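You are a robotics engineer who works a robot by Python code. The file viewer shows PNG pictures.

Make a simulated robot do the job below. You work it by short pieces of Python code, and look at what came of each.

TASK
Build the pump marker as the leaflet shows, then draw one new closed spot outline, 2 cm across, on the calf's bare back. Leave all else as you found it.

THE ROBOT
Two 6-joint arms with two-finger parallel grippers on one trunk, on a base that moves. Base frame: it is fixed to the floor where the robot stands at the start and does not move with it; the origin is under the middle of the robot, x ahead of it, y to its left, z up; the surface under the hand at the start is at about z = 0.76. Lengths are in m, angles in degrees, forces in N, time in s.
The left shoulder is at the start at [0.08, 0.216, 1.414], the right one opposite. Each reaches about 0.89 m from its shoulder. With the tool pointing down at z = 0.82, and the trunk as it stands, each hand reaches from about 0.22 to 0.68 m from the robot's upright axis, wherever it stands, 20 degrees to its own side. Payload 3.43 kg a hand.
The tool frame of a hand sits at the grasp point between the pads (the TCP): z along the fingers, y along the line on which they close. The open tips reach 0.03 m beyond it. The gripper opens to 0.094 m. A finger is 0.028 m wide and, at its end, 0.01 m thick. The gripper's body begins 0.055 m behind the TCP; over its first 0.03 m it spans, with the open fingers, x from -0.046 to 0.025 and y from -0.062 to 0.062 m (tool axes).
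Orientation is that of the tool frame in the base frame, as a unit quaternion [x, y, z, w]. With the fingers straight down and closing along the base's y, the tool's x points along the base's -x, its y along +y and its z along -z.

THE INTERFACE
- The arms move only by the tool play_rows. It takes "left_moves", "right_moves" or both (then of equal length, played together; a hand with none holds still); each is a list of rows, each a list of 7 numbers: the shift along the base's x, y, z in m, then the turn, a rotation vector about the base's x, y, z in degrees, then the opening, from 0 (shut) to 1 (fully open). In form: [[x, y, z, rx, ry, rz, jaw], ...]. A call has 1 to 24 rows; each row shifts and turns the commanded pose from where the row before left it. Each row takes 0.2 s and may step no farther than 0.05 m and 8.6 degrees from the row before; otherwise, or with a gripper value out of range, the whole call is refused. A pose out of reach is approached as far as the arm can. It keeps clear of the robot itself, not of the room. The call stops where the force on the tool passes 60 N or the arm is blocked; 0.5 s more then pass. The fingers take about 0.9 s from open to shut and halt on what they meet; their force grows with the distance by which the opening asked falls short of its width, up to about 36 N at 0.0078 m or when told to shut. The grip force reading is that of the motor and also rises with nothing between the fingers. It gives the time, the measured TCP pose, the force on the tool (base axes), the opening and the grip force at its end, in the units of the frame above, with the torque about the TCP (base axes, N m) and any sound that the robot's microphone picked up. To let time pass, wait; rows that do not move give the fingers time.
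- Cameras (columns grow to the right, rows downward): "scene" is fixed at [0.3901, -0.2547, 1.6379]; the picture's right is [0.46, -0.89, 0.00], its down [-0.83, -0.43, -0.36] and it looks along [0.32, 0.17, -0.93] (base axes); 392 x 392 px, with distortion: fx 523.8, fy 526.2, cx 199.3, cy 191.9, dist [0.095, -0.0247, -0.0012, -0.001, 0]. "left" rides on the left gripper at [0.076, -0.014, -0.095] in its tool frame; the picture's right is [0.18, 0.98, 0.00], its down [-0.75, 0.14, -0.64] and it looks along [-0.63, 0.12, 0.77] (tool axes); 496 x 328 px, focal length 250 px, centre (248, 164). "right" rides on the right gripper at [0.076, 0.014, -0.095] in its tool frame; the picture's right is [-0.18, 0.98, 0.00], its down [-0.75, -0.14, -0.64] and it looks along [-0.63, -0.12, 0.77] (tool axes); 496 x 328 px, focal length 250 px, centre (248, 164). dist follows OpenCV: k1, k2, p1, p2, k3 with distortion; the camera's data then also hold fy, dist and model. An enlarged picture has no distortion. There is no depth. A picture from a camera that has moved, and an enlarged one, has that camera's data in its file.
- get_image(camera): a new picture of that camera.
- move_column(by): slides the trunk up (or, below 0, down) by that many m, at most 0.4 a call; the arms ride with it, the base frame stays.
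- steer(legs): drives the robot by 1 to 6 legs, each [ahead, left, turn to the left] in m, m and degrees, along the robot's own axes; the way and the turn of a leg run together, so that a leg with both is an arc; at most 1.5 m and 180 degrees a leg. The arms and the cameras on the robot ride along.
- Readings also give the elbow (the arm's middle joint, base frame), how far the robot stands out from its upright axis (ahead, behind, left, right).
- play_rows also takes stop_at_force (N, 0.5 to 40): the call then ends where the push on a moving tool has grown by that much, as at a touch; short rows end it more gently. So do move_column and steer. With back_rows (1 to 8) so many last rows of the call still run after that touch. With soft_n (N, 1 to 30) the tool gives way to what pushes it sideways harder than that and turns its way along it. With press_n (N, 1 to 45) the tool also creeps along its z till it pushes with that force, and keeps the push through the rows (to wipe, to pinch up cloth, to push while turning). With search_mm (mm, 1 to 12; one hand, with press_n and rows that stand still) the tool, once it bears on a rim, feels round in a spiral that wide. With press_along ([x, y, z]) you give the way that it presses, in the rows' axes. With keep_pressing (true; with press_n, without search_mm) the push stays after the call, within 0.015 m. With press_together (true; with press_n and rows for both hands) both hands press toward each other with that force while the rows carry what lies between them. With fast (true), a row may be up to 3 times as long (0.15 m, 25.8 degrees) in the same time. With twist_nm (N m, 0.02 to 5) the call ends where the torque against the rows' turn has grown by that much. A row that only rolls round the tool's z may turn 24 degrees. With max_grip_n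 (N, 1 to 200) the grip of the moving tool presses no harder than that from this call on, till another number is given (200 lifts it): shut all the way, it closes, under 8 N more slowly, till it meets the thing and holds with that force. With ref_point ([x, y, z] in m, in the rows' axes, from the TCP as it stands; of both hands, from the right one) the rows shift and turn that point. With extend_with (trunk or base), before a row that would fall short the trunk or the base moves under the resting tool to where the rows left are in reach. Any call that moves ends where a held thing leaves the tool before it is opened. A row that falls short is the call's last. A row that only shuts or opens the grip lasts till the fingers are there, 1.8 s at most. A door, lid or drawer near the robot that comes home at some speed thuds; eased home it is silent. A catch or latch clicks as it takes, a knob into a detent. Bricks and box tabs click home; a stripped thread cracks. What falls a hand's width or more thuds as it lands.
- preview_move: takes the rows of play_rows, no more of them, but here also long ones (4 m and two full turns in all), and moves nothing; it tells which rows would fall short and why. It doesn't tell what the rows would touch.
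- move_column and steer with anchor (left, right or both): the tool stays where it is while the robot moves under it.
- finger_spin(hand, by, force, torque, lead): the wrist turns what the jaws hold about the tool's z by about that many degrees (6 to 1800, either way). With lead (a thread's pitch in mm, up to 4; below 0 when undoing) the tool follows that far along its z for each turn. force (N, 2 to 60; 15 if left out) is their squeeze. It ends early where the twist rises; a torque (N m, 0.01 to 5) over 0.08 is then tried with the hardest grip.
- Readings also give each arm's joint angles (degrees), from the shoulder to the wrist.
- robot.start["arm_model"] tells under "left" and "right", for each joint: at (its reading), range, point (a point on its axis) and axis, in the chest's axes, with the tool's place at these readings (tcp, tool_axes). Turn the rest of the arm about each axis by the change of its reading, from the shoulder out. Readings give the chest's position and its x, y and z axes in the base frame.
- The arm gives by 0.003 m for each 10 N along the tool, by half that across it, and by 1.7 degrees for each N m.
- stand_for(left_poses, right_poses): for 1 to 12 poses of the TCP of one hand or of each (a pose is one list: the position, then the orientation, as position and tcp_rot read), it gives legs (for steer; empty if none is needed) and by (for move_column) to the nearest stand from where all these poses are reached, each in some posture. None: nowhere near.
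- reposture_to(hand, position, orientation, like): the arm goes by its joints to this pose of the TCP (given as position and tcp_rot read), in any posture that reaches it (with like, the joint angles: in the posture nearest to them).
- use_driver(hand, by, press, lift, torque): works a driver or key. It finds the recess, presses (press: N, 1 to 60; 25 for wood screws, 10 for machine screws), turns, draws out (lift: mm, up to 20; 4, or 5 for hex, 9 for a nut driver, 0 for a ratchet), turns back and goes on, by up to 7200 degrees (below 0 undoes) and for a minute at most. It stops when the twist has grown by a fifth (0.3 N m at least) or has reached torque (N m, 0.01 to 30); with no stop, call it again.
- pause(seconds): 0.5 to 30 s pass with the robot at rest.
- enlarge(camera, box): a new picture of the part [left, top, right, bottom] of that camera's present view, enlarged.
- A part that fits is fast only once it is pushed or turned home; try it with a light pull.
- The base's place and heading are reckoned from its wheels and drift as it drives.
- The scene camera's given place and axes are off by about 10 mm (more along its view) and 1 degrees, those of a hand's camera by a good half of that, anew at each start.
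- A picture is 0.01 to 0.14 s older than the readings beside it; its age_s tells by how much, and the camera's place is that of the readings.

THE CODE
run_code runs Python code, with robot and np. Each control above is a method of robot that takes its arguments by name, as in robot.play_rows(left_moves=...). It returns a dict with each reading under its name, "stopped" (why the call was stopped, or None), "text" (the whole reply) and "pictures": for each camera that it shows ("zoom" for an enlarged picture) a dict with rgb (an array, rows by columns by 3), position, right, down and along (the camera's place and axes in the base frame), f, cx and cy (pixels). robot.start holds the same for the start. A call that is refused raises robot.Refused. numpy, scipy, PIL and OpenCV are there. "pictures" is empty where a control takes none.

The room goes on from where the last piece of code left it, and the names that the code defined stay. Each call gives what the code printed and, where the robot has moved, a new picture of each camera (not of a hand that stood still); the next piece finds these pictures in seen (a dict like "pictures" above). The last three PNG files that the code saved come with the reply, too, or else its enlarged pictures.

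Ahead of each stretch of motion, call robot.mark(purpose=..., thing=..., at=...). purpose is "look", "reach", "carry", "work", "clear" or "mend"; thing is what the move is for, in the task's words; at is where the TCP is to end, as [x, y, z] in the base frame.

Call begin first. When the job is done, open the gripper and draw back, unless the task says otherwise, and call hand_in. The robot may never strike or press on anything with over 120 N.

Request:
begin()

```text
The code runs in /workdir/runs/start0.
time_s: 0.0
left_position: [0.4282, 0.17, 0.9464]
left_tcp_rot: [0.001, 1.0, -0.001, 0.0]
left_contact_force: [0.0, 0.2, 0.4]
left_wrist_torque: [-0.03, -0.02, -0.01]
left_width: 0.0941
left_grip_force: 0.1
left_joint angles: [-7.5, 1.7, 0.0, 113.1, 0.0, -114.8, 7.5]
left_elbow: [0.1255, 0.2085, 1.0536]
right_position: [0.5244, -0.2723, 0.9475]
right_tcp_rot: [0.0, 1.0, 0.0, 0.0]
right_contact_force: [0.2, 0.3, -0.1]
right_wrist_torque: [-0.04, -0.02, 0.04]
right_width: 0.0939
right_grip_force: 0.0
right_joint angles: [7.4, 16.3, 0.0, 94.0, 0.0, -110.3, -7.4]
right_elbow: [0.2184, -0.2289, 1.0769]
trunk travel left (down, up): [-0.746, 0.094]
robot x, y, heading: [-0.0002, -0.0003, -0.0]
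stands out: [0.571, 0.332, 0.304, 0.335]
chest position: [-0.0001, -0.0001, 1.4148]
chest axes: [[1.0, 0.0, -0.0002], [0.0, 1.0, 0.0], [0.0002, 0.0, 1.0]]
at 0 s; pictures: scene, right, left
```

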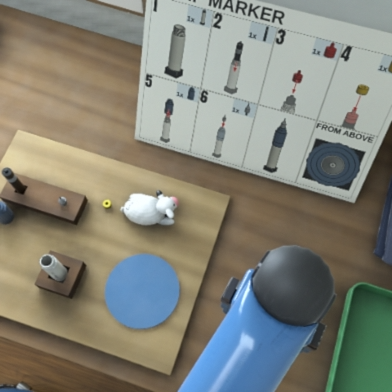

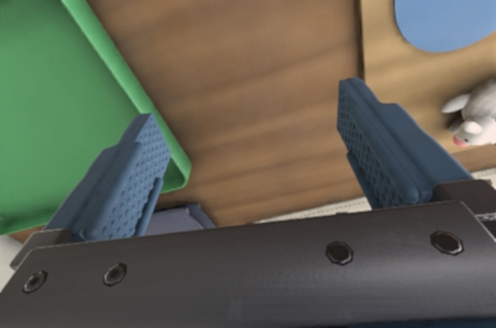

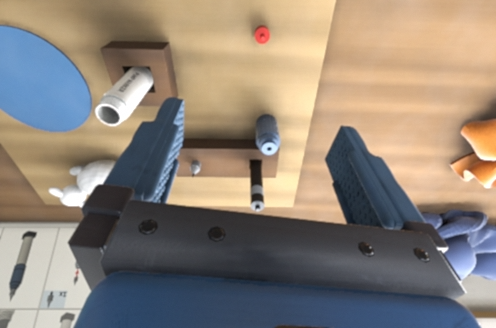

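```python
from PIL import Image
import cv2
def sv(p,name):
    Image.fromarray(p['rgb'] if isinstance(p,dict) else p).save(name)
def zoom(cam,box,name):
    r=robot.enlarge(camera=cam,box=box)
    p=r['pictures']['zoom']; sv(p,name); return p
print(robot.start.keys())
print({k:v for k,v in robot.start['pictures']['scene'].items() if k!='rgb'})
z1=zoom('scene',[130,0,392,210],'a.png')
print(z1['rgb'].shape,{k:v for k,v in z1.items() if k!='rgb'})
z2=zoom('scene',[140,0,280,110],'b.png')
z3=zoom('scene',[260,20,392,140],'c.png')
```

```text
dict_keys(['stopped', 'text', 'time_s', 'left_position', 'left_tcp_rot', 'left_contact_force', 'left_wrist_torque', 'left_width', 'left_grip_force', 'left_joint angles', 'left_elbow', 'right_position', 'right_tcp_rot', 'right_contact_force', 'right_wrist_torque', 'right_width', 'right_grip_force', 'right_joint angles', 'right_elbow', 'trunk travel left (down, up)', 'robot x, y, heading', 'stands out', 'chest position', 'chest axes', 'pictures', 'arm_model'])
{'position': array([ 0.3901, -0.2547,  1.6379]), 'right': array([ 0.4631, -0.8863,  0.    ]), 'down': array([-0.8273, -0.4322, -0.3587]), 'along': array([ 0.318 ,  0.1661, -0.9334]), 'f': 523.8, 'cx': 199.3, 'cy': 191.9, 'fy': 526.2, 'dist': array([ 0.095 , -0.0247, -0.0012, -0.001 ,  0.    ]), 'model': 'radial', 'age_s': 0.077}
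(392, 392, 3) {'position': array([ 0.3901, -0.2547,  1.6379]), 'right': array([ 0.4631, -0.8863,  0.    ]), 'down': array([-0.8273, -0.4322, -0.3587]), 'along': array([ 0.318 ,  0.1661, -0.9334]), 'f': 790.6, 'cx': 104.2, 'cy': 299.2, 'age_s': 0.077}
at 0 s; pictures: a.png, b.png, c.png
```

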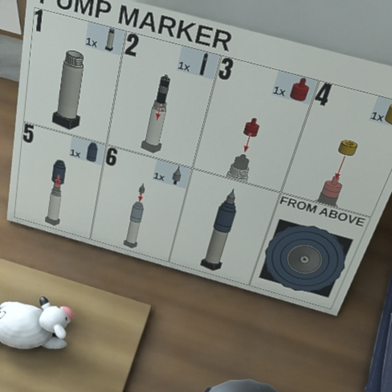

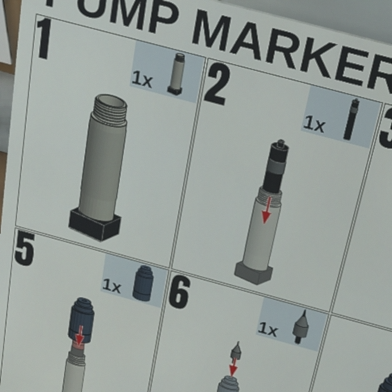

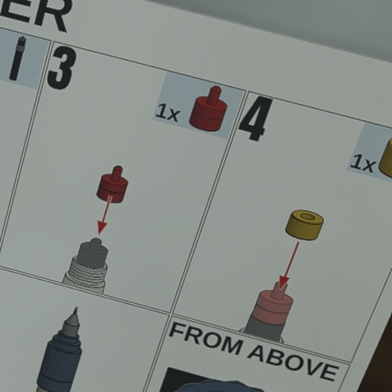

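```python
def zoomup(cam,box,name,s=2):
    r=robot.enlarge(camera=cam,box=box)
    p=r['pictures']['zoom']
    im=cv2.resize(p['rgb'],None,fx=s,fy=s,interpolation=cv2.INTER_CUBIC)
    sv(im,name); return p
def grid(cam,boxes,name,ncol=2):
    ps=[robot.enlarge(camera=cam,box=b)['pictures']['zoom'] for b in boxes]
    ims=[p['rgb'] for p in ps]
    H=max(i.shape[0] for i in ims);W=max(i.shape[1] for i in ims)
    n=len(ims); nr=(n+ncol-1)//ncol
    out=np.zeros((H*nr,W*ncol,3),np.uint8)
    for k,i in enumerate(ims):
        out[(k//ncol)*H:(k//ncol)*H+i.shape[0],(k%ncol)*W:(k%ncol)*W+i.shape[1]]=i
    sv(out,name); return ps
g=grid('scene',[[145,5,215,75],[205,25,275,95],[265,45,335,115],[322,60,392,130]],'a.png')
g=grid('scene',[[132,75,202,145],[190,90,260,160],[245,108,315,178],[298,120,378,200]],'b.png')
g=grid('scene',[[0,155,90,245],[20,235,90,305],[90,165,185,260],[0,120,240,360]],'c.png')
```

```text
at 0 s; pictures: a.png, b.png, c.png
```

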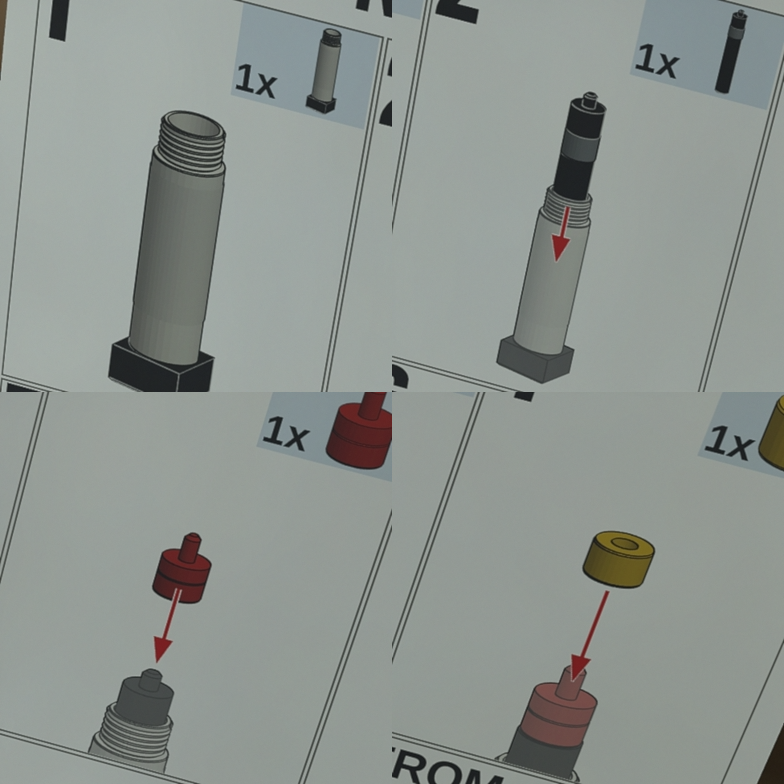

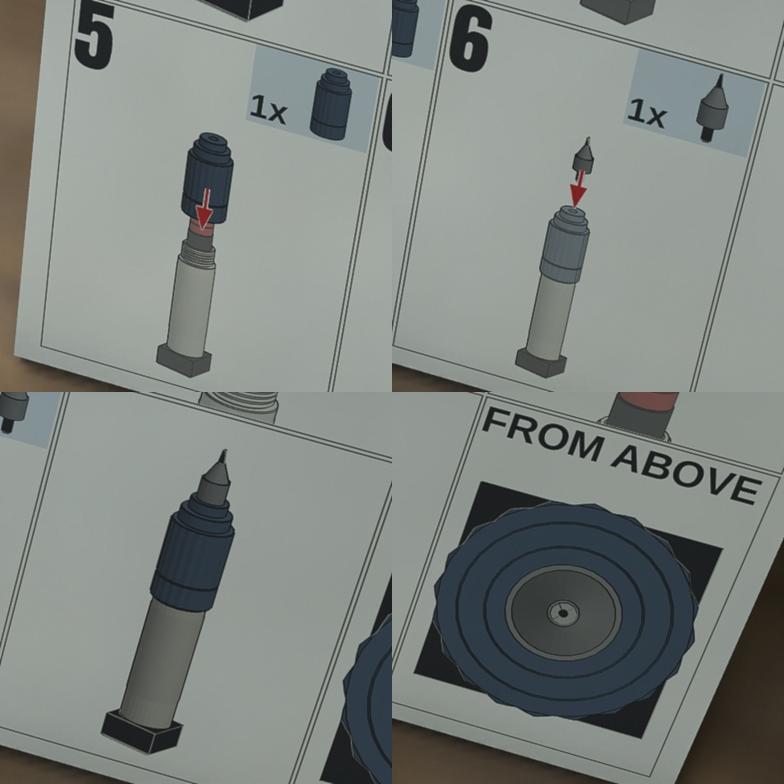

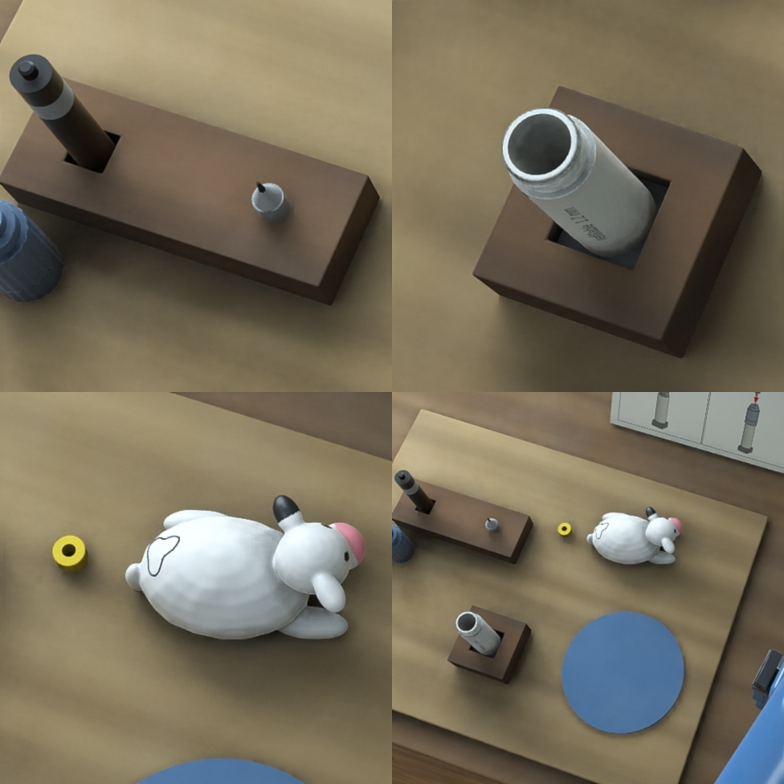

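```python
g=grid('left',[[85,55,175,135],[230,100,320,220],[220,10,300,65],[160,140,230,190]],'a.png')
g=grid('right',[[400,60,496,170],[330,0,496,110]],'b.png')
g=grid('scene',[[35,250,75,290],[120,185,180,235],[52,190,74,212],[96,193,118,215]],'c.png')
for c in ['left','right']:
    print({k:v for k,v in robot.start['pictures'][c].items() if k!='rgb'})
print(robot.start['arm_model'])
```

```text
{'position': array([0.3525, 0.1544, 1.0413]), 'right': array([-1.837e-01,  9.830e-01,  6.000e-04]), 'down': array([0.7541, 0.1406, 0.6415]), 'along': array([ 0.6305,  0.1183, -0.7671]), 'f': 250.0, 'cx': 248.0, 'cy': 164.0, 'age_s': 0.023}
{'position': array([ 0.448 , -0.2581,  1.042 ]), 'right': array([ 1.850e-01,  9.828e-01, -6.000e-04]), 'down': array([ 0.7536, -0.1415,  0.642 ]), 'along': array([ 0.6308, -0.1192, -0.7668]), 'f': 250.0, 'cx': 248.0, 'cy': 164.0, 'age_s': 0.026}
{'left': {'at': [-7.53, 1.66, 0.0, 113.14, 0.0, -114.8, 7.52], 'range': [[-107.0, 107.0], [-66.0, 124.0], [0.0, 0.0], [2.0, 147.0], [-164.0, 164.0], [-115.0, 115.0], [-172.0, 172.0]], 'point': [[0.0797, 0.2157, 0.1021], [0.0797, 0.2157, 0.0002], [0.0829, 0.2152, -0.1085], [0.1269, 0.2094, -0.361], [0.2337, 0.1953, -0.3519], [0.428, 0.1696, -0.2613], [0.4281, 0.1696, -0.3313]], 'axis': [[-0.0002, 0.0, 1.0], [-0.131, -0.9914, 0.0], [0.0, 0.0, 0.0], [-0.131, -0.9914, 0.0], [-0.8998, 0.1189, -0.4198], [-0.131, -0.9914, 0.0], [-0.0003, 0.0, 1.0]], 'slides': [False, False, False, False, False, False, False], 'tcp': [0.4281, 0.1696, -0.4663], 'tool_axes': [[-1.0, 0.0001, -0.0003], [0.0001, 1.0, 0.0], [0.0003, 0.0, -1.0]]}, 'right': {'at': [7.37, 16.35, 0.0, 93.95, 0.0, -110.3, -7.37], 'range': [[-107.0, 107.0], [-66.0, 124.0], [0.0, 0.0], [2.0, 147.0], [-164.0, 164.0], [-115.0, 115.0], [-172.0, 172.0]], 'point':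 [[0.0797, -0.2156, 0.1021], [0.0797, -0.2156, 0.0002], [0.1101, -0.2195, -0.1041], [0.2162, -0.2332, -0.3371], [0.3234, -0.2471, -0.3365], [0.5243, -0.2731, -0.2616], [0.5243, -0.2731, -0.3316]], 'axis': [[0.0002, 0.0, -1.0], [-0.1282, -0.9917, 0.0], [0.0, 0.0, 0.0], [-0.1282, -0.9917, 0.0], [0.9301, -0.1203, 0.3471], [-0.1283, -0.9917, 0.0001], [0.0001, -0.0001, -1.0]], 'slides': [False, False, False, False, False, False, False], 'tcp': [0.5243, -0.2731, -0.4666], 'tool_axes': [[-1.0, 0.0001, -0.0001], [0.0001, 1.0, -0.0001], [0.0001, -0.0001, -1.0]]}}
at 0 s; pictures: a.png, b.png, c.png
```

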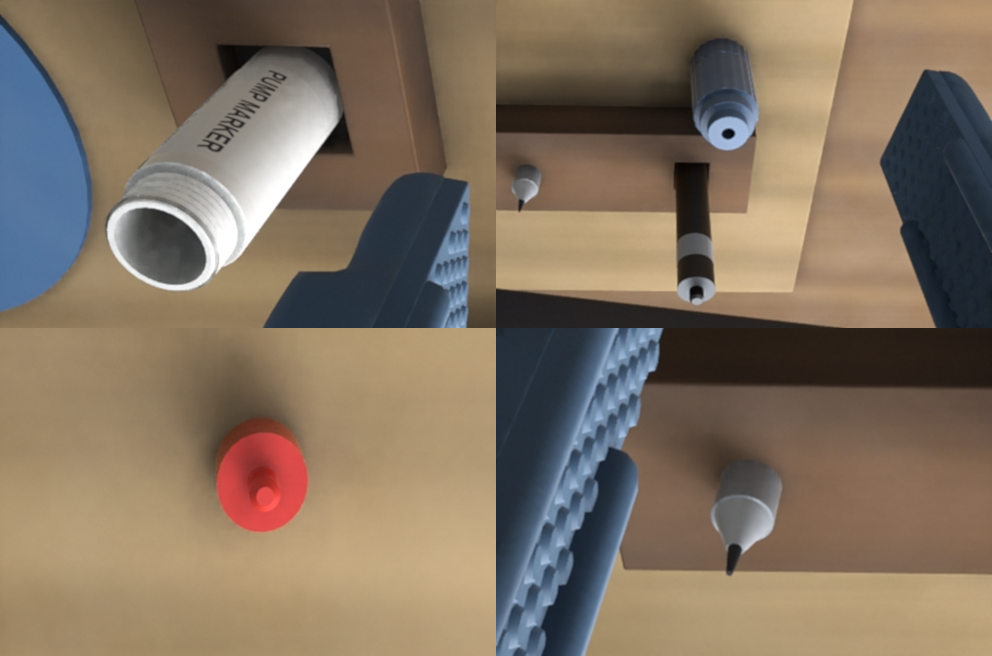

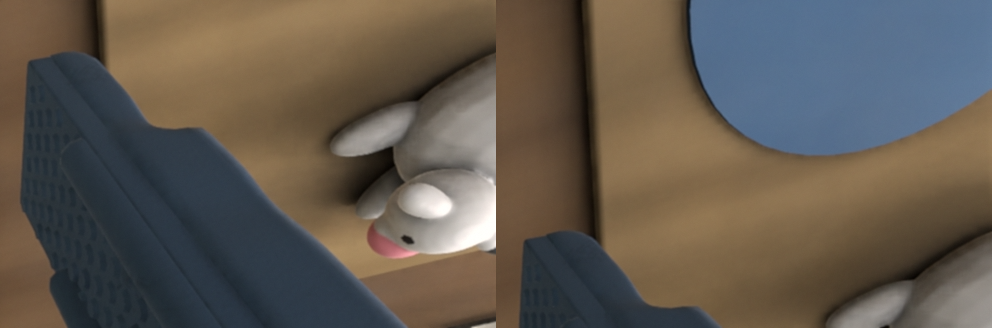

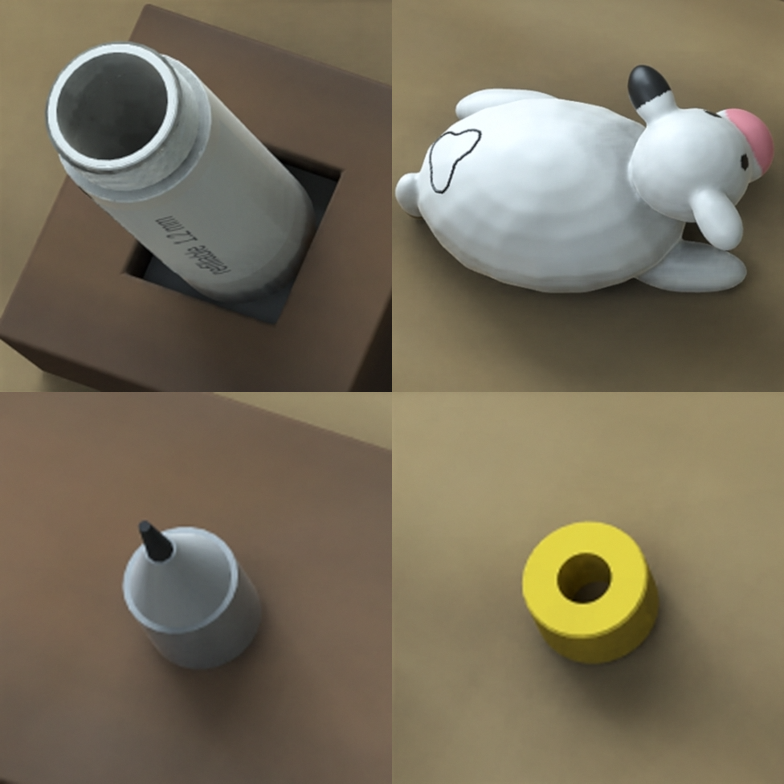

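```python
g=grid('scene',[[90,240,195,345],[40,0,170,60],[280,0,392,80],[130,120,370,215]],'a.png')
g=grid('left',[[0,215,100,328],[0,10,120,140],[400,90,496,300],[30,150,130,220]],'b.png')
g=grid('right',[[240,180,380,240],[130,190,230,245]],'c.png')
```

```text
at 0 s; pictures: a.png, b.png, c.png
```

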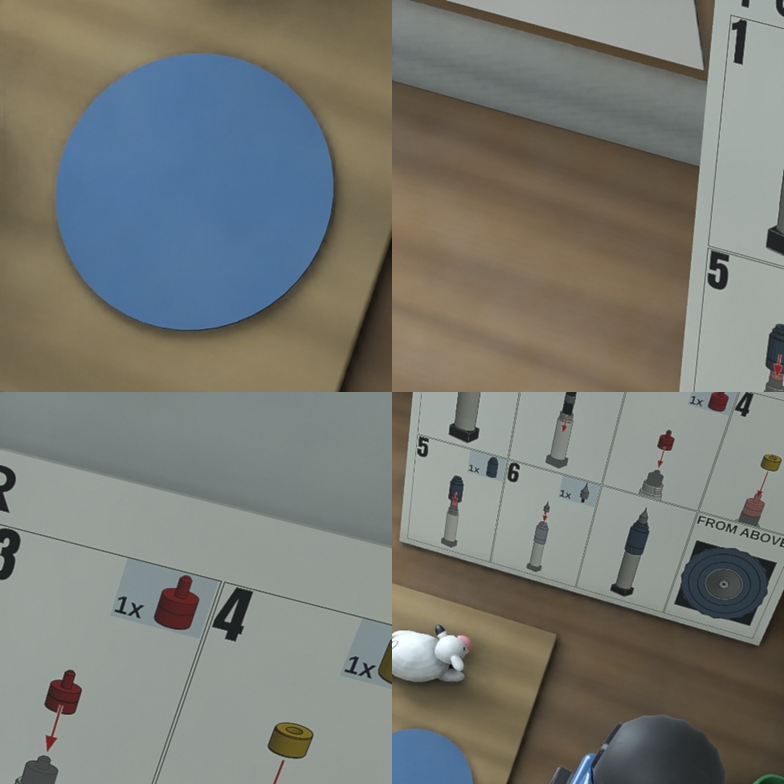

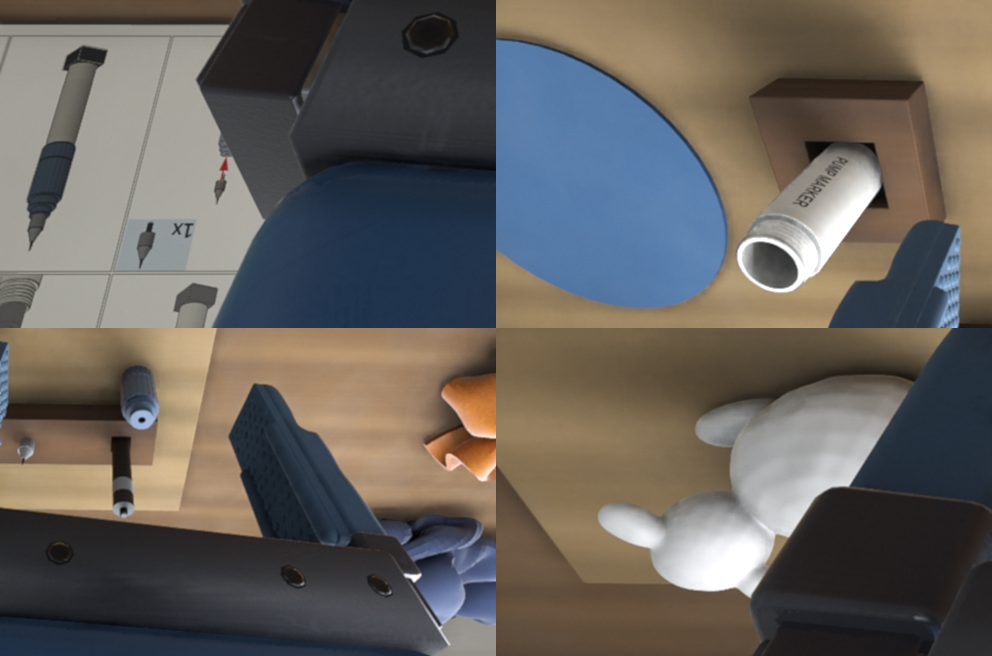

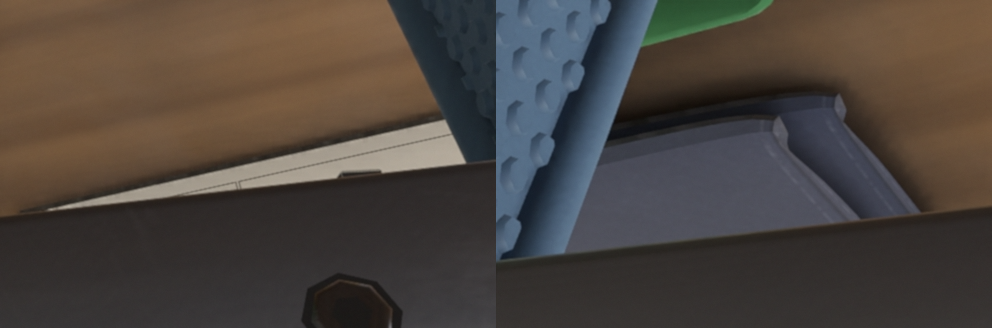

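```python
from scipy.spatial.transform import Rotation as R
from scipy.optimize import least_squares
np.set_printoptions(precision=4,suppress=True,linewidth=150)
def ray(p,u,v):
    fy=p.get('fy',p['f'])
    x=(u-p['cx'])/p['f'];y=(v-p['cy'])/fy
    if 'dist' in p:
        K=np.array([[p['f'],0,p['cx']],[0,fy,p['cy']],[0,0,1]])
        x,y=cv2.undistortPoints(np.array([[[u,v]]],float),K,np.array(p['dist']))[0,0]
    d=np.array(p['along'])+x*np.array(p['right'])+y*np.array(p['down'])
    return np.array(p['position']),d/np.linalg.norm(d)
def atz(p,u,v,z):
    o,d=ray(p,u,v); return o+d*(z-o[2])/d[2]
def proj(p,X):
    d=np.array(X)-p['position']; z=d@p['along']
    return np.stack([p['cx']+p['f']*(d@p['right'])/z,p['cy']+p.get('fy',p['f'])*(d@p['down'])/z],-1)
def tri(*rs):
    A=np.zeros((3,3));b=np.zeros(3)
    for o,d in rs:
        M=np.eye(3)-np.outer(d,d);A+=M;b+=M@o
    X=np.linalg.solve(A,b)
    return X,[round(float(np.linalg.norm(np.cross(X-o,d))),4) for o,d in rs]
S0=grid('scene',[[25,240,95,310],[0,160,92,252],[0,110,60,170],[195,170,255,230]],'a.png')
L0=grid('left',[[70,35,205,130],[170,105,320,215],[250,170,340,230],[0,170,90,230]],'b.png')
for p in S0+L0: print(p['rgb'].shape,p['f'],p['cx'],p['cy'])
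```

```text
(392, 392, 3) 2965.8 976.7 -268.8
(392, 392, 3) 2252.1 847.8 135.8
(392, 392, 3) 3466.1 1302.3 533.8
(392, 392, 3) 3423.9 28.0 143.0
(328, 496, 3) 863.2 629.5 445.4
(328, 496, 3) 745.5 256.9 175.9
(328, 496, 3) 1366.7 -8.9 -32.8
(328, 496, 3) 1366.7 1355.7 -32.8
at 0 s; pictures: a.png, b.png
```

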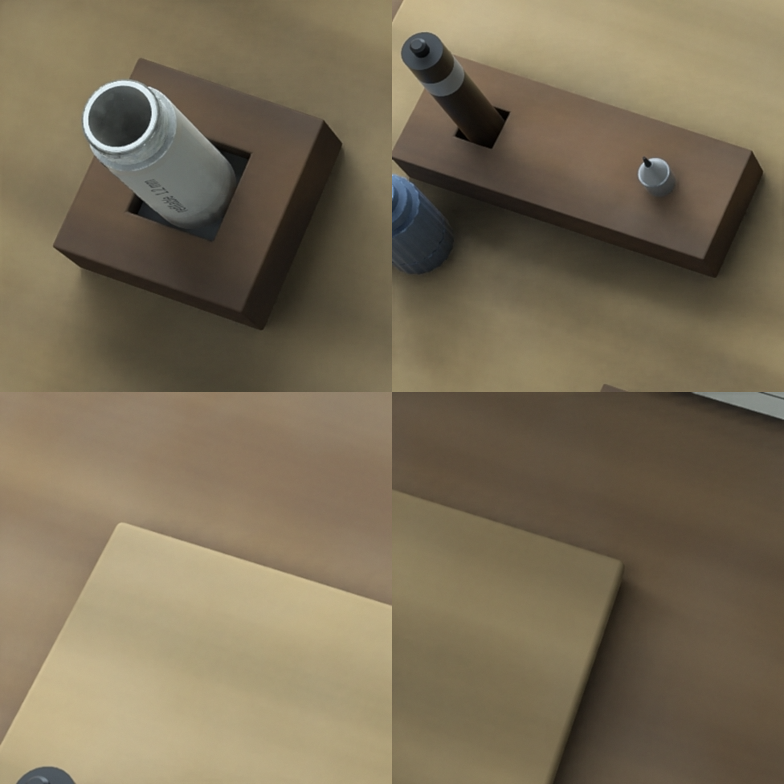

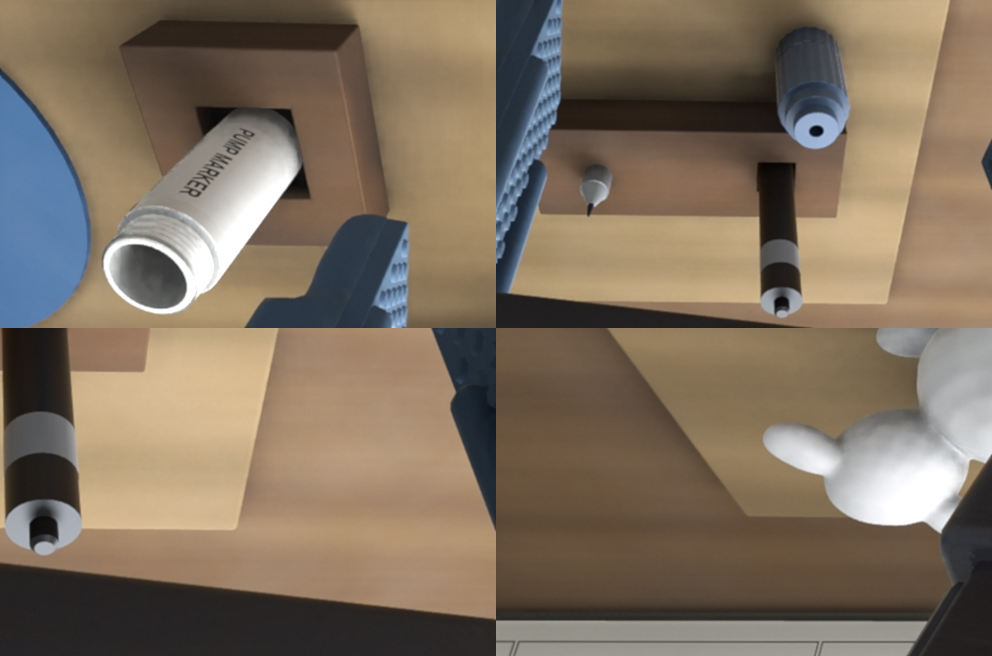

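```python
F={'barrel':(S0[0],119,117,L0[0],149,274),
'hold--':(S0[0],243,311,L0[0],121,47),
'hold-+':(S0[0],53,246,L0[0],336,51),
'hold--b':(S0[0],263,329,L0[0],160,20),
'nib':(S0[1],253,157,L0[1],92,216),
'cart':(S0[1],27,45,L0[1],286,314),
'b++':(S0[2],120,130,L0[2],237,201),
'b+-':(S0[3],230,170,L0[3],252,188),
'rack+-':(S0[1],361,150,L0[1],45,214),
}
for k,(a,u,v,b,s,t) in F.items():
    print(k,tri(ray(a,u,v),ray(b,s,t)))
PL=robot.start['pictures']['left'];PS=robot.start['pictures']['scene'];PR=robot.start['pictures']['right']
for z in (0.76,0.77):
    print(z,'red',atz(PL,262,34,z+.005),'collar',atz(PL,266.5,122,z),'yellow',atz(PS,107,204,z+.005),'disc',atz(PS,142,290,z),'calf',atz(PS,143,208,z+0.03))
```

```text
barrel (array([0.4641, 0.0498, 0.8478]), [0.0148, 0.0148])
hold-- (array([0.4399, 0.0133, 0.7647]), [0.0147, 0.0147])
hold-+ (array([0.4299, 0.0753, 0.7626]), [0.0149, 0.0149])
hold--b (array([0.4394, 0.0133, 0.7362]), [0.0146, 0.0146])
nib (array([0.5676, 0.1133, 0.8039]), [0.0167, 0.0167])
cart (array([0.5491, 0.1894, 0.8635]), [0.0155, 0.0155])
b++ (array([0.6444, 0.2699, 0.7676]), [0.0158, 0.0158])
b+- (array([ 0.7265, -0.1376,  0.7501]), [0.0184, 0.0184])
rack+- (array([0.5975, 0.0876, 0.7751]), [0.0172, 0.0172])
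0.76 red [0.4098 0.1796 0.765 ] collar [0.5101 0.2082 0.76  ] yellow [0.5919 0.0344 0.765 ] disc [ 0.4901 -0.0946  0.76  ] calf [ 0.6083 -0.032   0.79  ]
0.77 red [0.4077 0.1787 0.775 ] collar [0.5045 0.2063 0.77  ] yellow [0.5896 0.031  0.775 ] disc [ 0.489  -0.0964  0.77  ] calf [ 0.6057 -0.0346  0.8   ]
at 0 s; pictures: none, as the robot has not moved
```

```python
FL=grid('left',[[110,88,210,158],[300,115,400,185],[90,130,210,210],[305,155,425,235]],'a.png')
FR=grid('right',[[90,103,190,173],[310,68,410,138],[60,160,180,245],[330,130,450,215]],'b.png')
FS=grid('scene',[[205,235,345,375],[0,350,60,392]],'c.png')
for p in FL: print(p['rgb'].shape,p['f'],p['cx'],p['cy'])
def T(pos,q):
    M=np.eye(4);M[:3,:3]=R.from_quat(q).as_matrix();M[:3,3]=pos;return M
TL0=T(robot.start['left_position'],robot.start['left_tcp_rot'])
TR0=T(robot.start['right_position'],robot.start['right_tcp_rot'])
for y,p in ((-.047,FL[0]),(.047,FL[1])):
    for x in (-.014,-0.007,0,0.007,.014):
        print(x,y,proj(p,(TL0@[x,y,.03,1])[:3]))
```

```text
(328, 496, 3) 1171.4 660.3 356.1
(328, 496, 3) 1171.4 -229.9 229.6
(328, 496, 3) 1025.0 649.8 139.4
(328, 496, 3) 1025.0 -231.7 36.9
-0.014 -0.047 [285.7299 222.6534]
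-0.007 -0.047 [284.8269 175.6723]
0 -0.047 [283.8669 125.7235]
0.007 -0.047 [282.8443  72.5166]
0.014 -0.047 [281.7527  15.7221]
-0.014 0.047 [ 98.89   202.6336]
-0.007 0.047 [118.0112 162.1134]
0 0.047 [138.2492 119.2265]
0.007 0.047 [159.7048  73.7592]
0.014 0.047 [182.4914  25.4717]
at 0 s; pictures: a.png, b.png, c.png
```

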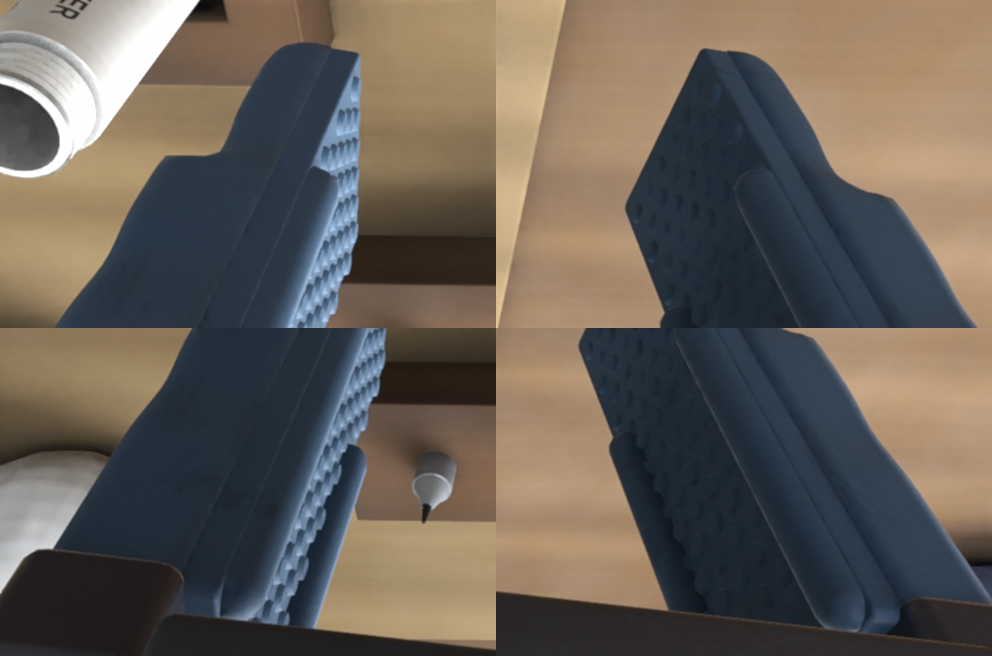

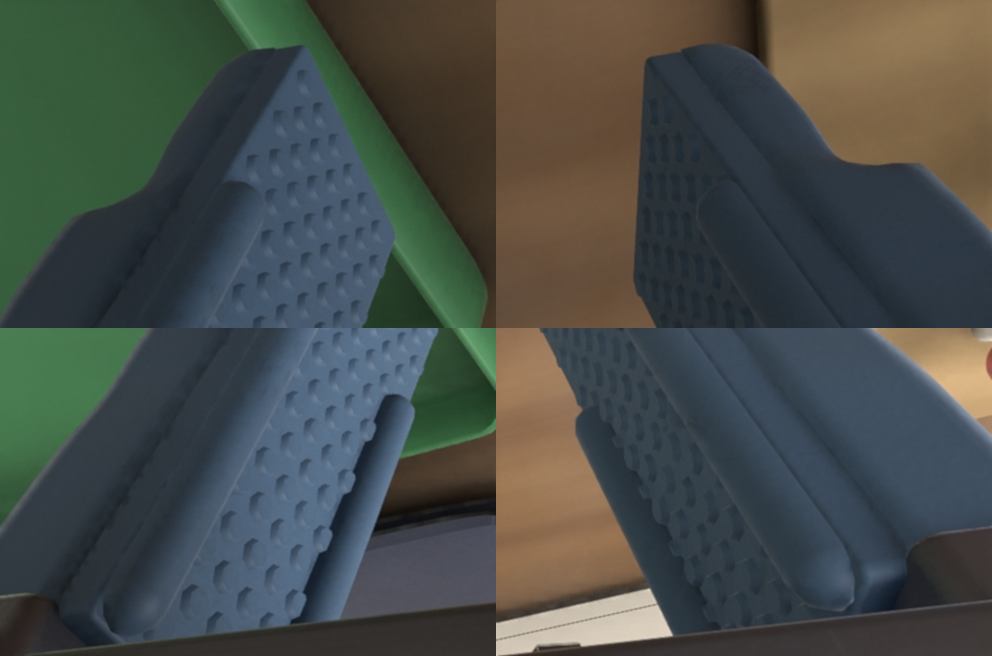

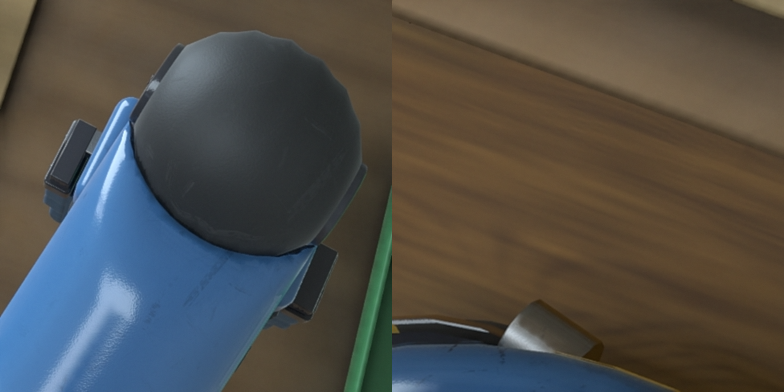

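```python
def boost(im,g=0.6):
    return (255*(im/255.)**g).astype(np.uint8)
def zc(cam,u,v,w):
    if cam=='scene': h=w;W=H=392
    else: h=w*328/496;W,H=496,328
    l=min(max(u-w/2,0),W-w);t=min(max(v-h/2,0),H-h)
    return robot.enlarge(camera=cam,box=[l,t,l+w,t+h])['pictures']['zoom']
def show(ps,name,ncol=2,g=1.0,ticks=True,marks=None):
    ims=[boost(p['rgb'],g).copy() for p in ps]
    H=max(i.shape[0] for i in ims);W=max(i.shape[1] for i in ims)
    n=len(ims); nr=(n+ncol-1)//ncol
    out=np.zeros((H*nr,W*ncol,3),np.uint8)
    for k,i in enumerate(ims):
        if marks is not None and marks[k] is not None:
            for m in np.array(marks[k]).reshape(-1,2):
                if np.all(np.abs(m)<5000): cv2.circle(i,(int(round(m[0]*16)),int(round(m[1]*16))),12,(0,255,0),-1,cv2.LINE_AA,4)
        out[(k//ncol)*H:(k//ncol)*H+i.shape[0],(k%ncol)*W:(k%ncol)*W+i.shape[1]]=i
    sv(out,name)
def orig(p,u,v): return np.array([248+250*(u-p['cx'])/p['f'],164+250*(v-p['cy'])/p['f']])
cl=[orig(FL[0],360,53),orig(FL[0],358,225),orig(FL[1],206,49),orig(FL[1],130,207)]
cr=[orig(FR[0],305,46),orig(FR[0],394,240),orig(FR[1],150,58),orig(FR[1],138,282)]
ZL=[zc('left',*c,30) for c in cl];ZR=[zc('right',*c,30) for c in cr]
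show(ZL,'a.png',g=.7);show(ZR,'b.png',g=.7)
for p in ZL+ZR: print(p['f'],p['cx'],p['cy'])
```

```text
4000.0 1273.6 1199.2
4000.0 1280.0 612.0
4000.0 -1240.0 780.8
4000.0 -980.8 240.8
4000.0 1780.8 983.2
4000.0 1478.4 320.8
4000.0 -1209.6 1501.6
4000.0 -1168.0 736.8
at 0 s; pictures: a.png, b.png
```

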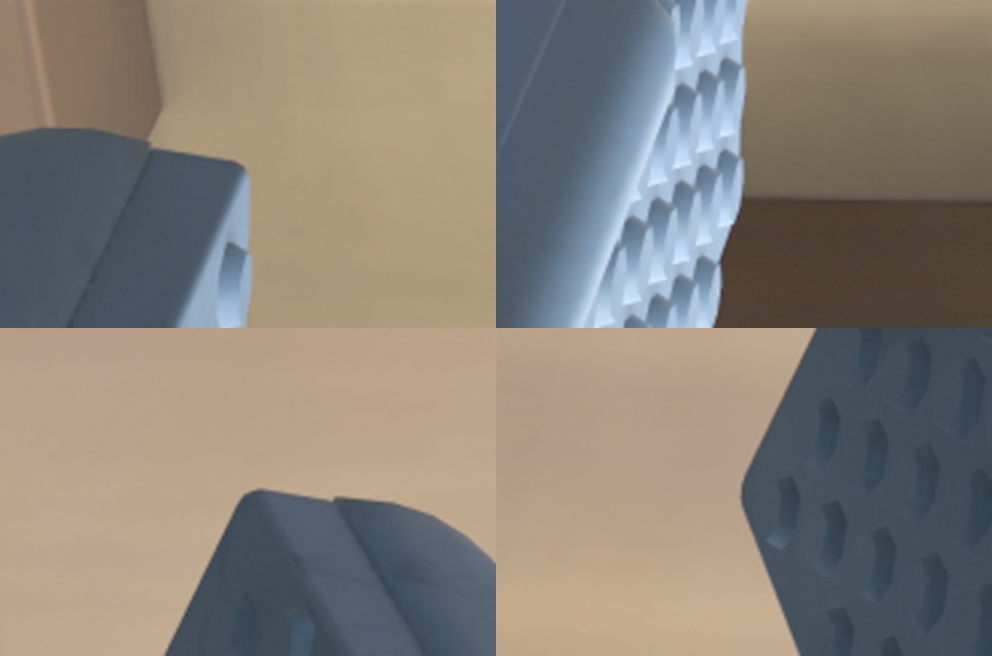

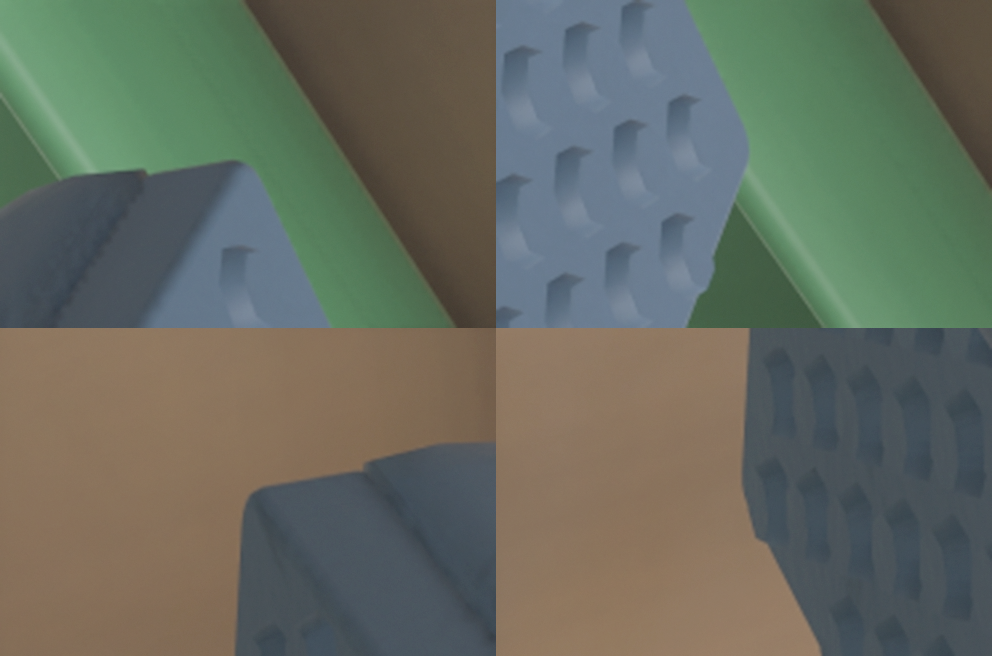

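```python
SL=[zc('left',*c,40) for c in [(148,227),(217,233),(366,249),(422,254)]]
SR=[zc('right',*c,40) for c in [(35,281),(115,273),(339,252),(446,242)]]
show(SL,'a.png',g=.6);show(SR,'b.png',g=.6)
RL=[zc('left',*orig(*c),40) for c in [(FL[0],325,175),(FL[2],355,125),(FL[1],255,178),(FL[3],125,112)]]
RR=[zc('right',*orig(*c),40) for c in [(FR[0],243,190),(FR[2],400,78),(FR[1],218,190),(FR[3],92,92)]]
show(RL+RR,'c.png',g=.6)
```

```text
at 0 s; pictures: a.png, b.png, c.png
```

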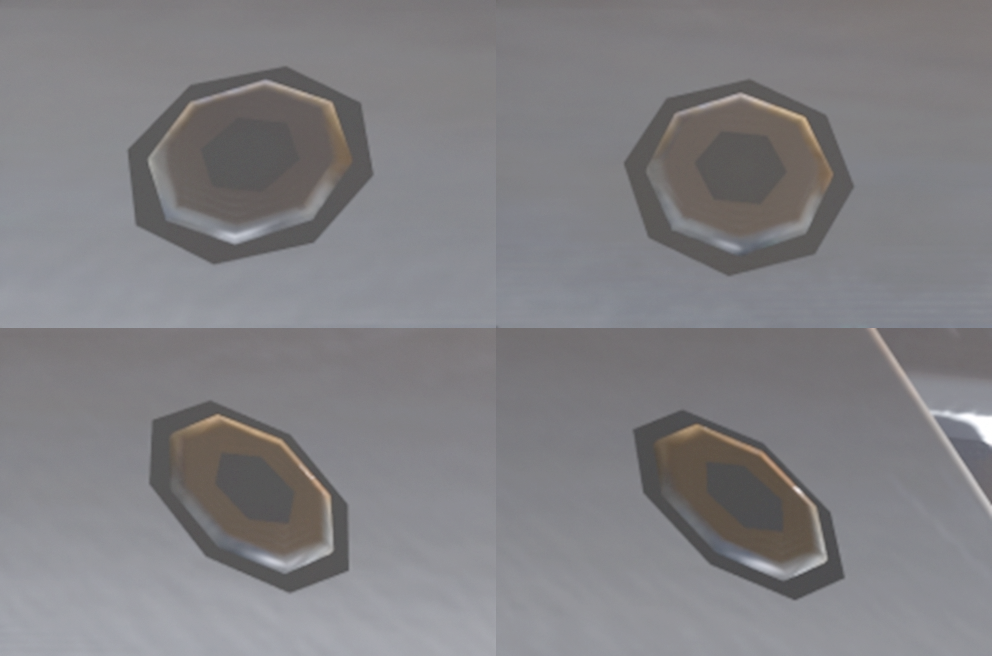

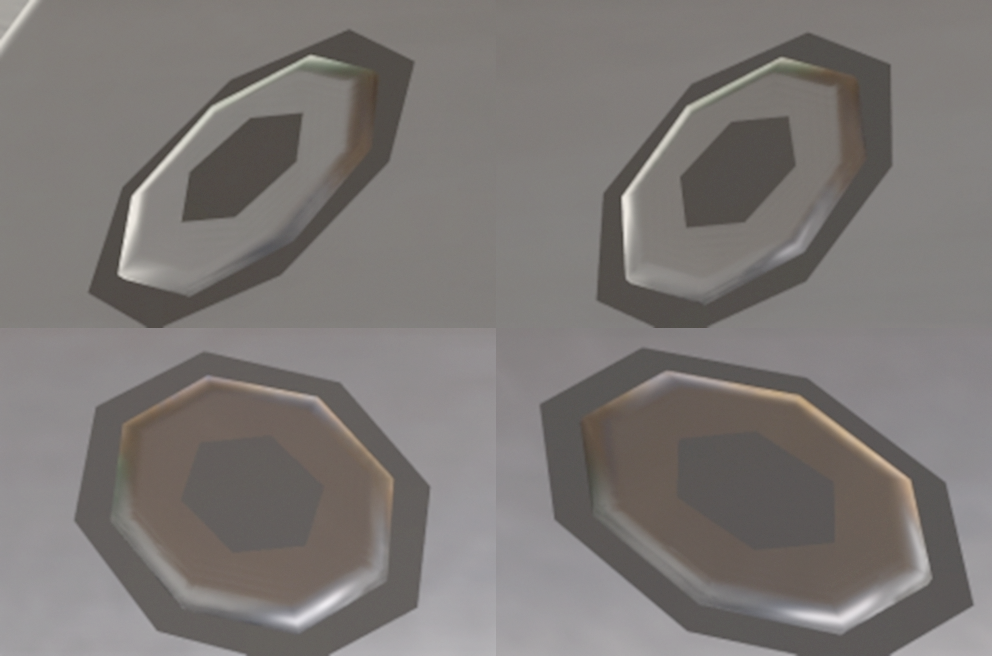

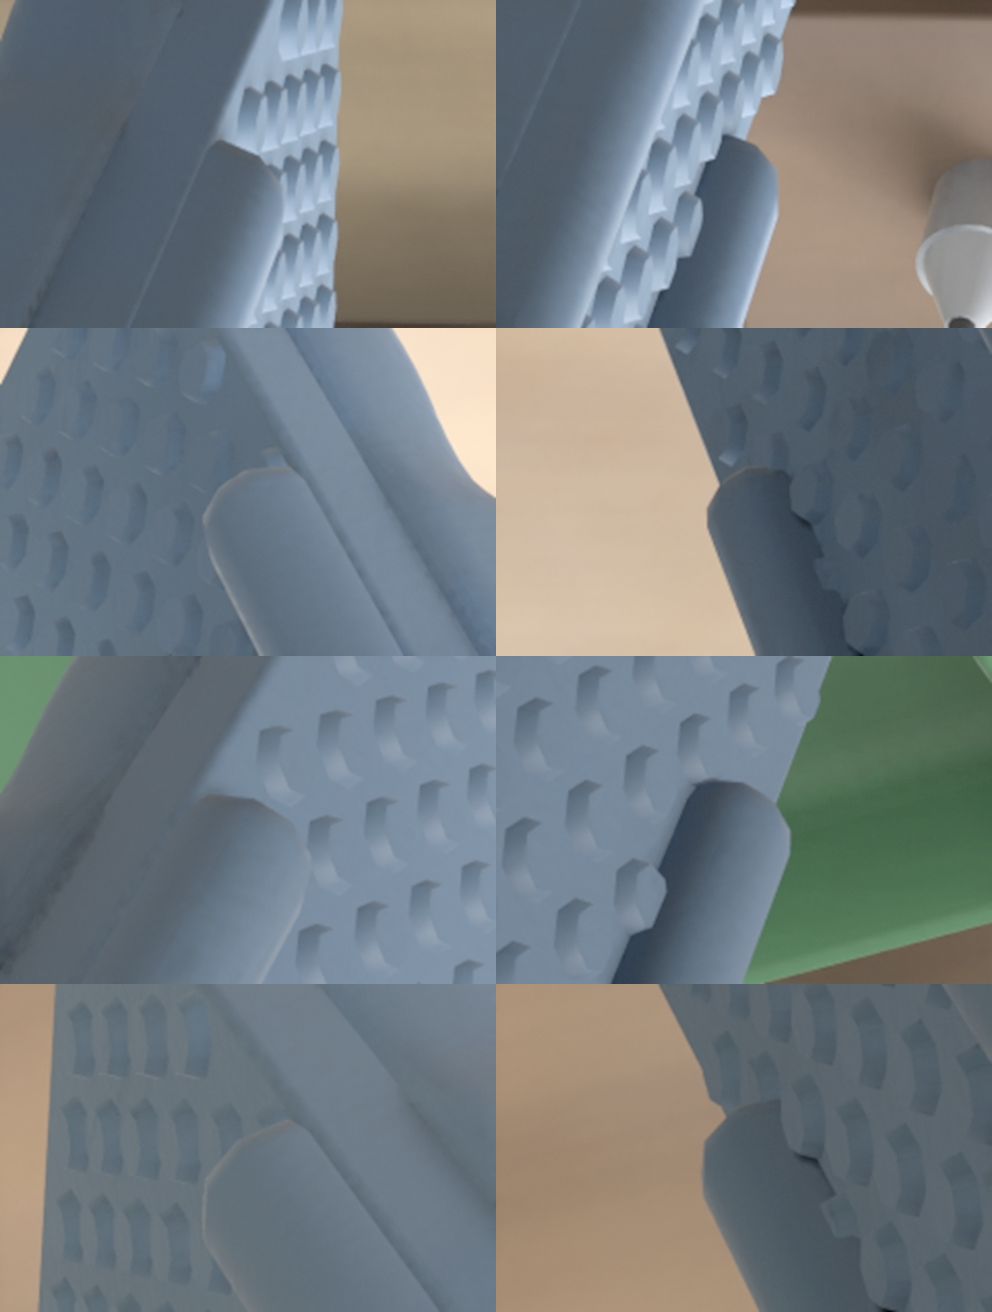

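```python
def Rc(p): 
    M=np.stack([p['right'],p['down'],p['along']],1); U,_,V=np.linalg.svd(M); return U@V
MOUNT={}
def mk(pos,r,d,a):
    M=np.eye(4);M[:3,:3]=Rc({'right':np.array(r),'down':np.array(d),'along':np.array(a)});M[:3,3]=pos;return M
MOUNT['left']=mk([.076,-.0143,-.095],[.1843,.9829,0],[-.7538,.1412,-.6417],[-.6307,.1184,.767])
MOUNT['right']=mk([.076,.0143,-.095],[-.1843,.9829,0],[-.7538,-.1412,-.6417],[-.6307,-.1184,.767])
def nrm(p,u,v): return np.array([(u+.5-p['cx'])/p['f'],(v+.5-p['cy'])/p['f']])
# tool marks: (cam, kind, sx, sy, normalised xy, sigma)
TM=[]
for cam,Z,px in (('left',ZL,[(247,162),(242,212),(250,159),(243,165)]),('right',ZR,[(247,157),(256,152),(246,163),(245,165)])):
    for k,(sx,sy) in enumerate([(1,-1),(-1,-1),(1,1),(-1,1)]):
        s=20 if (cam,k) in (('left',1),('right',3)) else 4
        TM.append((cam,'tip',sx,sy,nrm(Z[k],*px[k]),s/Z[k]['f']))
for cam,Z,px in (('left',SL,[(251,154),(244,167),(255,159),(248,168)]),('right',SR,[(243,167),(242,172),(252,165),(259,161)])):
    for k,(kind,sy) in enumerate([('s2',-1),('s1',-1),('s1',1),('s2',1)]):
        TM.append((cam,kind,1,sy,nrm(Z[k],*px[k]),2/Z[k]['f']))
for cam,Z,px in (('left',RL,[(225,198),(229,185),(268,197),(262,187)]),('right',RR,[(240,209),(234,182),(280,213),(272,181)])):
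    for k,(sx,sy) in enumerate([(1,-1),(-1,-1),(1,1),(-1,1)]):
        TM.append((cam,'ridge',sx,sy,nrm(Z[k],*px[k]),8/Z[k]['f']))
OBS=[] # (name, cam, viewid, pic-lite, nxy, sigma)
def ob(name,cam,view,p,u,v,s=1.5):
    OBS.append((name,cam,view,{'position':np.array(p['position']),'R':Rc(p)},nrm(p,u,v),s/p['f']))
for k,(a,u,v,b,s,t) in F.items():
    ob(k,'scene','S',a,u,v);ob(k,'left','L0',b,s,t)
CAMS=['left','right','scene']
CAL={c:np.zeros(7) for c in CAMS};PTS={};VIEW={};CONS=[]
G=np.array([.010,.047,.030,.025,.02,.036,-.06,.012,.047,.012])
def ba(verbose=True):
    global G
    names=sorted({o[0] for o in OBS}); views=sorted({o[2] for o in OBS if o[1]!='scene'})
    for n in names:
        if n not in PTS:
            o=[o for o in OBS if o[0]==n][-1]; d=o[3]['R']@np.r_[o[4],1]; PTS[n]=o[3]['position']+d*(0.79-o[3]['position'][2])/d[2]
    x0=np.concatenate([CAL[c] for c in CAMS]+[G]+[PTS[n] for n in names]+[VIEW.get(v,np.zeros(6)) for v in views])
    def unpack(x):
        cal={c:x[7*i:7*i+7] for i,c in enumerate(CAMS)};g=x[21:31]
        pts={n:x[31+3*i:34+3*i] for i,n in enumerate(names)};k=31+3*len(names)
        vw={v:x[k+6*i:k+6*i+6] for i,v in enumerate(views)};return cal,g,pts,vw
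    def res(x,det=False):
        cal,g,pts,vw=unpack(x);r=[];D=[]
        dR={c:R.from_rotvec(cal[c][3:6]).as_matrix() for c in CAMS}
        vR={v:R.from_rotvec(vw[v][3:]).as_matrix() for v in views}
        for c in CAMS:
            s=np.array([.01,.01,.02,.0175,.0175,.0175,.004]) if c=='scene' else np.array([.006,.006,.01,.01,.01,.01,.002])
            r.append(cal[c]/s)
        r.append([(g[1]-.0472)/.0005,(g[2]-.030)/.0005])
        for cam,kind,sx,sy,n,s in TM:
            X={'tip':[sx*g[0],sy*g[1],g[2]],'s1':[g[3],sy*g[4],g[6]],'s2':[g[3],sy*g[5],g[6]],'ridge':[sx*g[7],sy*g[8],g[9]]}[kind]
            M=MOUNT[cam];q=dR[cam].T@(M[:3,:3].T@(X-M[:3,3])-cal[cam][:3])
            e=(q[:2]/q[2]*(1+cal[cam][6])-n)/s;r.append(e);D.append((cam,kind,e))
        for name,cam,v,p,n,s in OBS:
            d=pts[name]-p['position']
            if cam!='scene': d=vR[v].T@(d-vw[v][:3])
            q=dR[cam].T@(p['R'].T@d-cal[cam][:3]);e=(q[:2]/q[2]*(1+cal[cam][6])-n)/s;r.append(e);D.append((v,name,e))
        for v in views: r.append(vw[v]/np.array([.0005]*3+[.0015]*3))
        for n in names: r.append([(pts[n][2]-.79)/.3])
        for f in CONS: r.append(np.atleast_1d(f(pts)))
        return D if det else np.concatenate(r)
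    sol=least_squares(res,x0,x_scale=0.001,loss='soft_l1',f_scale=2)
    cal,G,pts,vw=unpack(sol.x);CAL.update(cal);PTS.update(pts);VIEW.update(vw)
    sd=np.sqrt(np.diag(np.linalg.pinv(sol.jac.T@sol.jac)));sc,sg,sp,_=unpack(sd)
    if verbose:
        print('cost',sol.cost)
        for c in CAMS: print(c,CAL[c],sc[c])
        print('G',G)
        for n in names: print(n,PTS[n],sp[n])
        for v in views: print(v,VIEW[v])
        for d in res(sol.x,True):
            if np.abs(d[2]).max()>2: print('big',d)
def cor(p,cam,view=None):
    q=dict(p);R0=Rc(p);pos=np.array(p['position'])
    if view is not None and view in VIEW:
        R0=R.from_rotvec(VIEW[view][3:]).as_matrix()@R0;pos=pos+VIEW[view][:3]
    R1=R0@R.from_rotvec(CAL[cam][3:6]).as_matrix()
    q['position']=pos+R0@CAL[cam][:3];q['right'],q['down'],q['along']=R1.T
    q['f']=p['f']*(1+CAL[cam][6])
    if 'fy' in p:q['fy']=p['fy']*(1+CAL[cam][6])
    q['cx']=p['cx']-.5;q['cy']=p['cy']-.5
    return q
ba()
```

```text
cost 5.775397787048621
left [-0.0082 -0.0007 -0.0094  0.0029  0.0018  0.0059 -0.0001] [0.0003 0.0009 0.0017 0.0052 0.0018 0.001  0.0019]
right [ 0.0002  0.0019  0.0129 -0.0009  0.0046 -0.0028 -0.0001] [0.0002 0.0008 0.0015 0.0052 0.0013 0.0008 0.0018]
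scene [-0.0051 -0.0055 -0.0096  0.0221 -0.003  -0.0024  0.0001] [0.0087 0.0054 0.016  0.0066 0.0084 0.0034 0.004 ]
G [ 0.0136  0.0472  0.03    0.0243  0.0213  0.0388 -0.0628  0.0109  0.0467  0.0033]
b++ [0.6622 0.2841 0.7625] [0.0087 0.0039 0.0083]
b+- [ 0.7287 -0.1324  0.763 ] [0.0098 0.0071 0.0077]
barrel [0.464  0.0538 0.8672] [0.0029 0.0022 0.0046]
cart [0.5594 0.1961 0.867 ] [0.0053 0.0016 0.0049]
hold-+ [0.4304 0.0785 0.7917] [0.0025 0.0018 0.0065]
hold-- [0.4403 0.0194 0.7907] [0.0026 0.0031 0.0065]
hold--b [0.4399 0.0194 0.7641] [0.0027 0.0031 0.0072]
nib [0.5723 0.1167 0.815 ] [0.0057 0.0012 0.0061]
rack+- [0.6018 0.0912 0.787 ] [0.0066 0.0016 0.0069]
L0 [-0.     -0.     -0.      0.      0.0001 -0.    ]
at 0 s; pictures: none, as the robot has not moved
```

```python
A=[zc('left',262,34,48),zc('left',267,135,72),zc('left',110,112,56),zc('left',257,200,48)]
show(A,'a.png',g=.8)
B=[zc('scene',48,261,24),zc('scene',11,174,22),zc('scene',107,204,20),zc('scene',62,200,20)]
show(B,'b.png',g=.8)
```

```text
at 0 s; pictures: a.png, b.png
```

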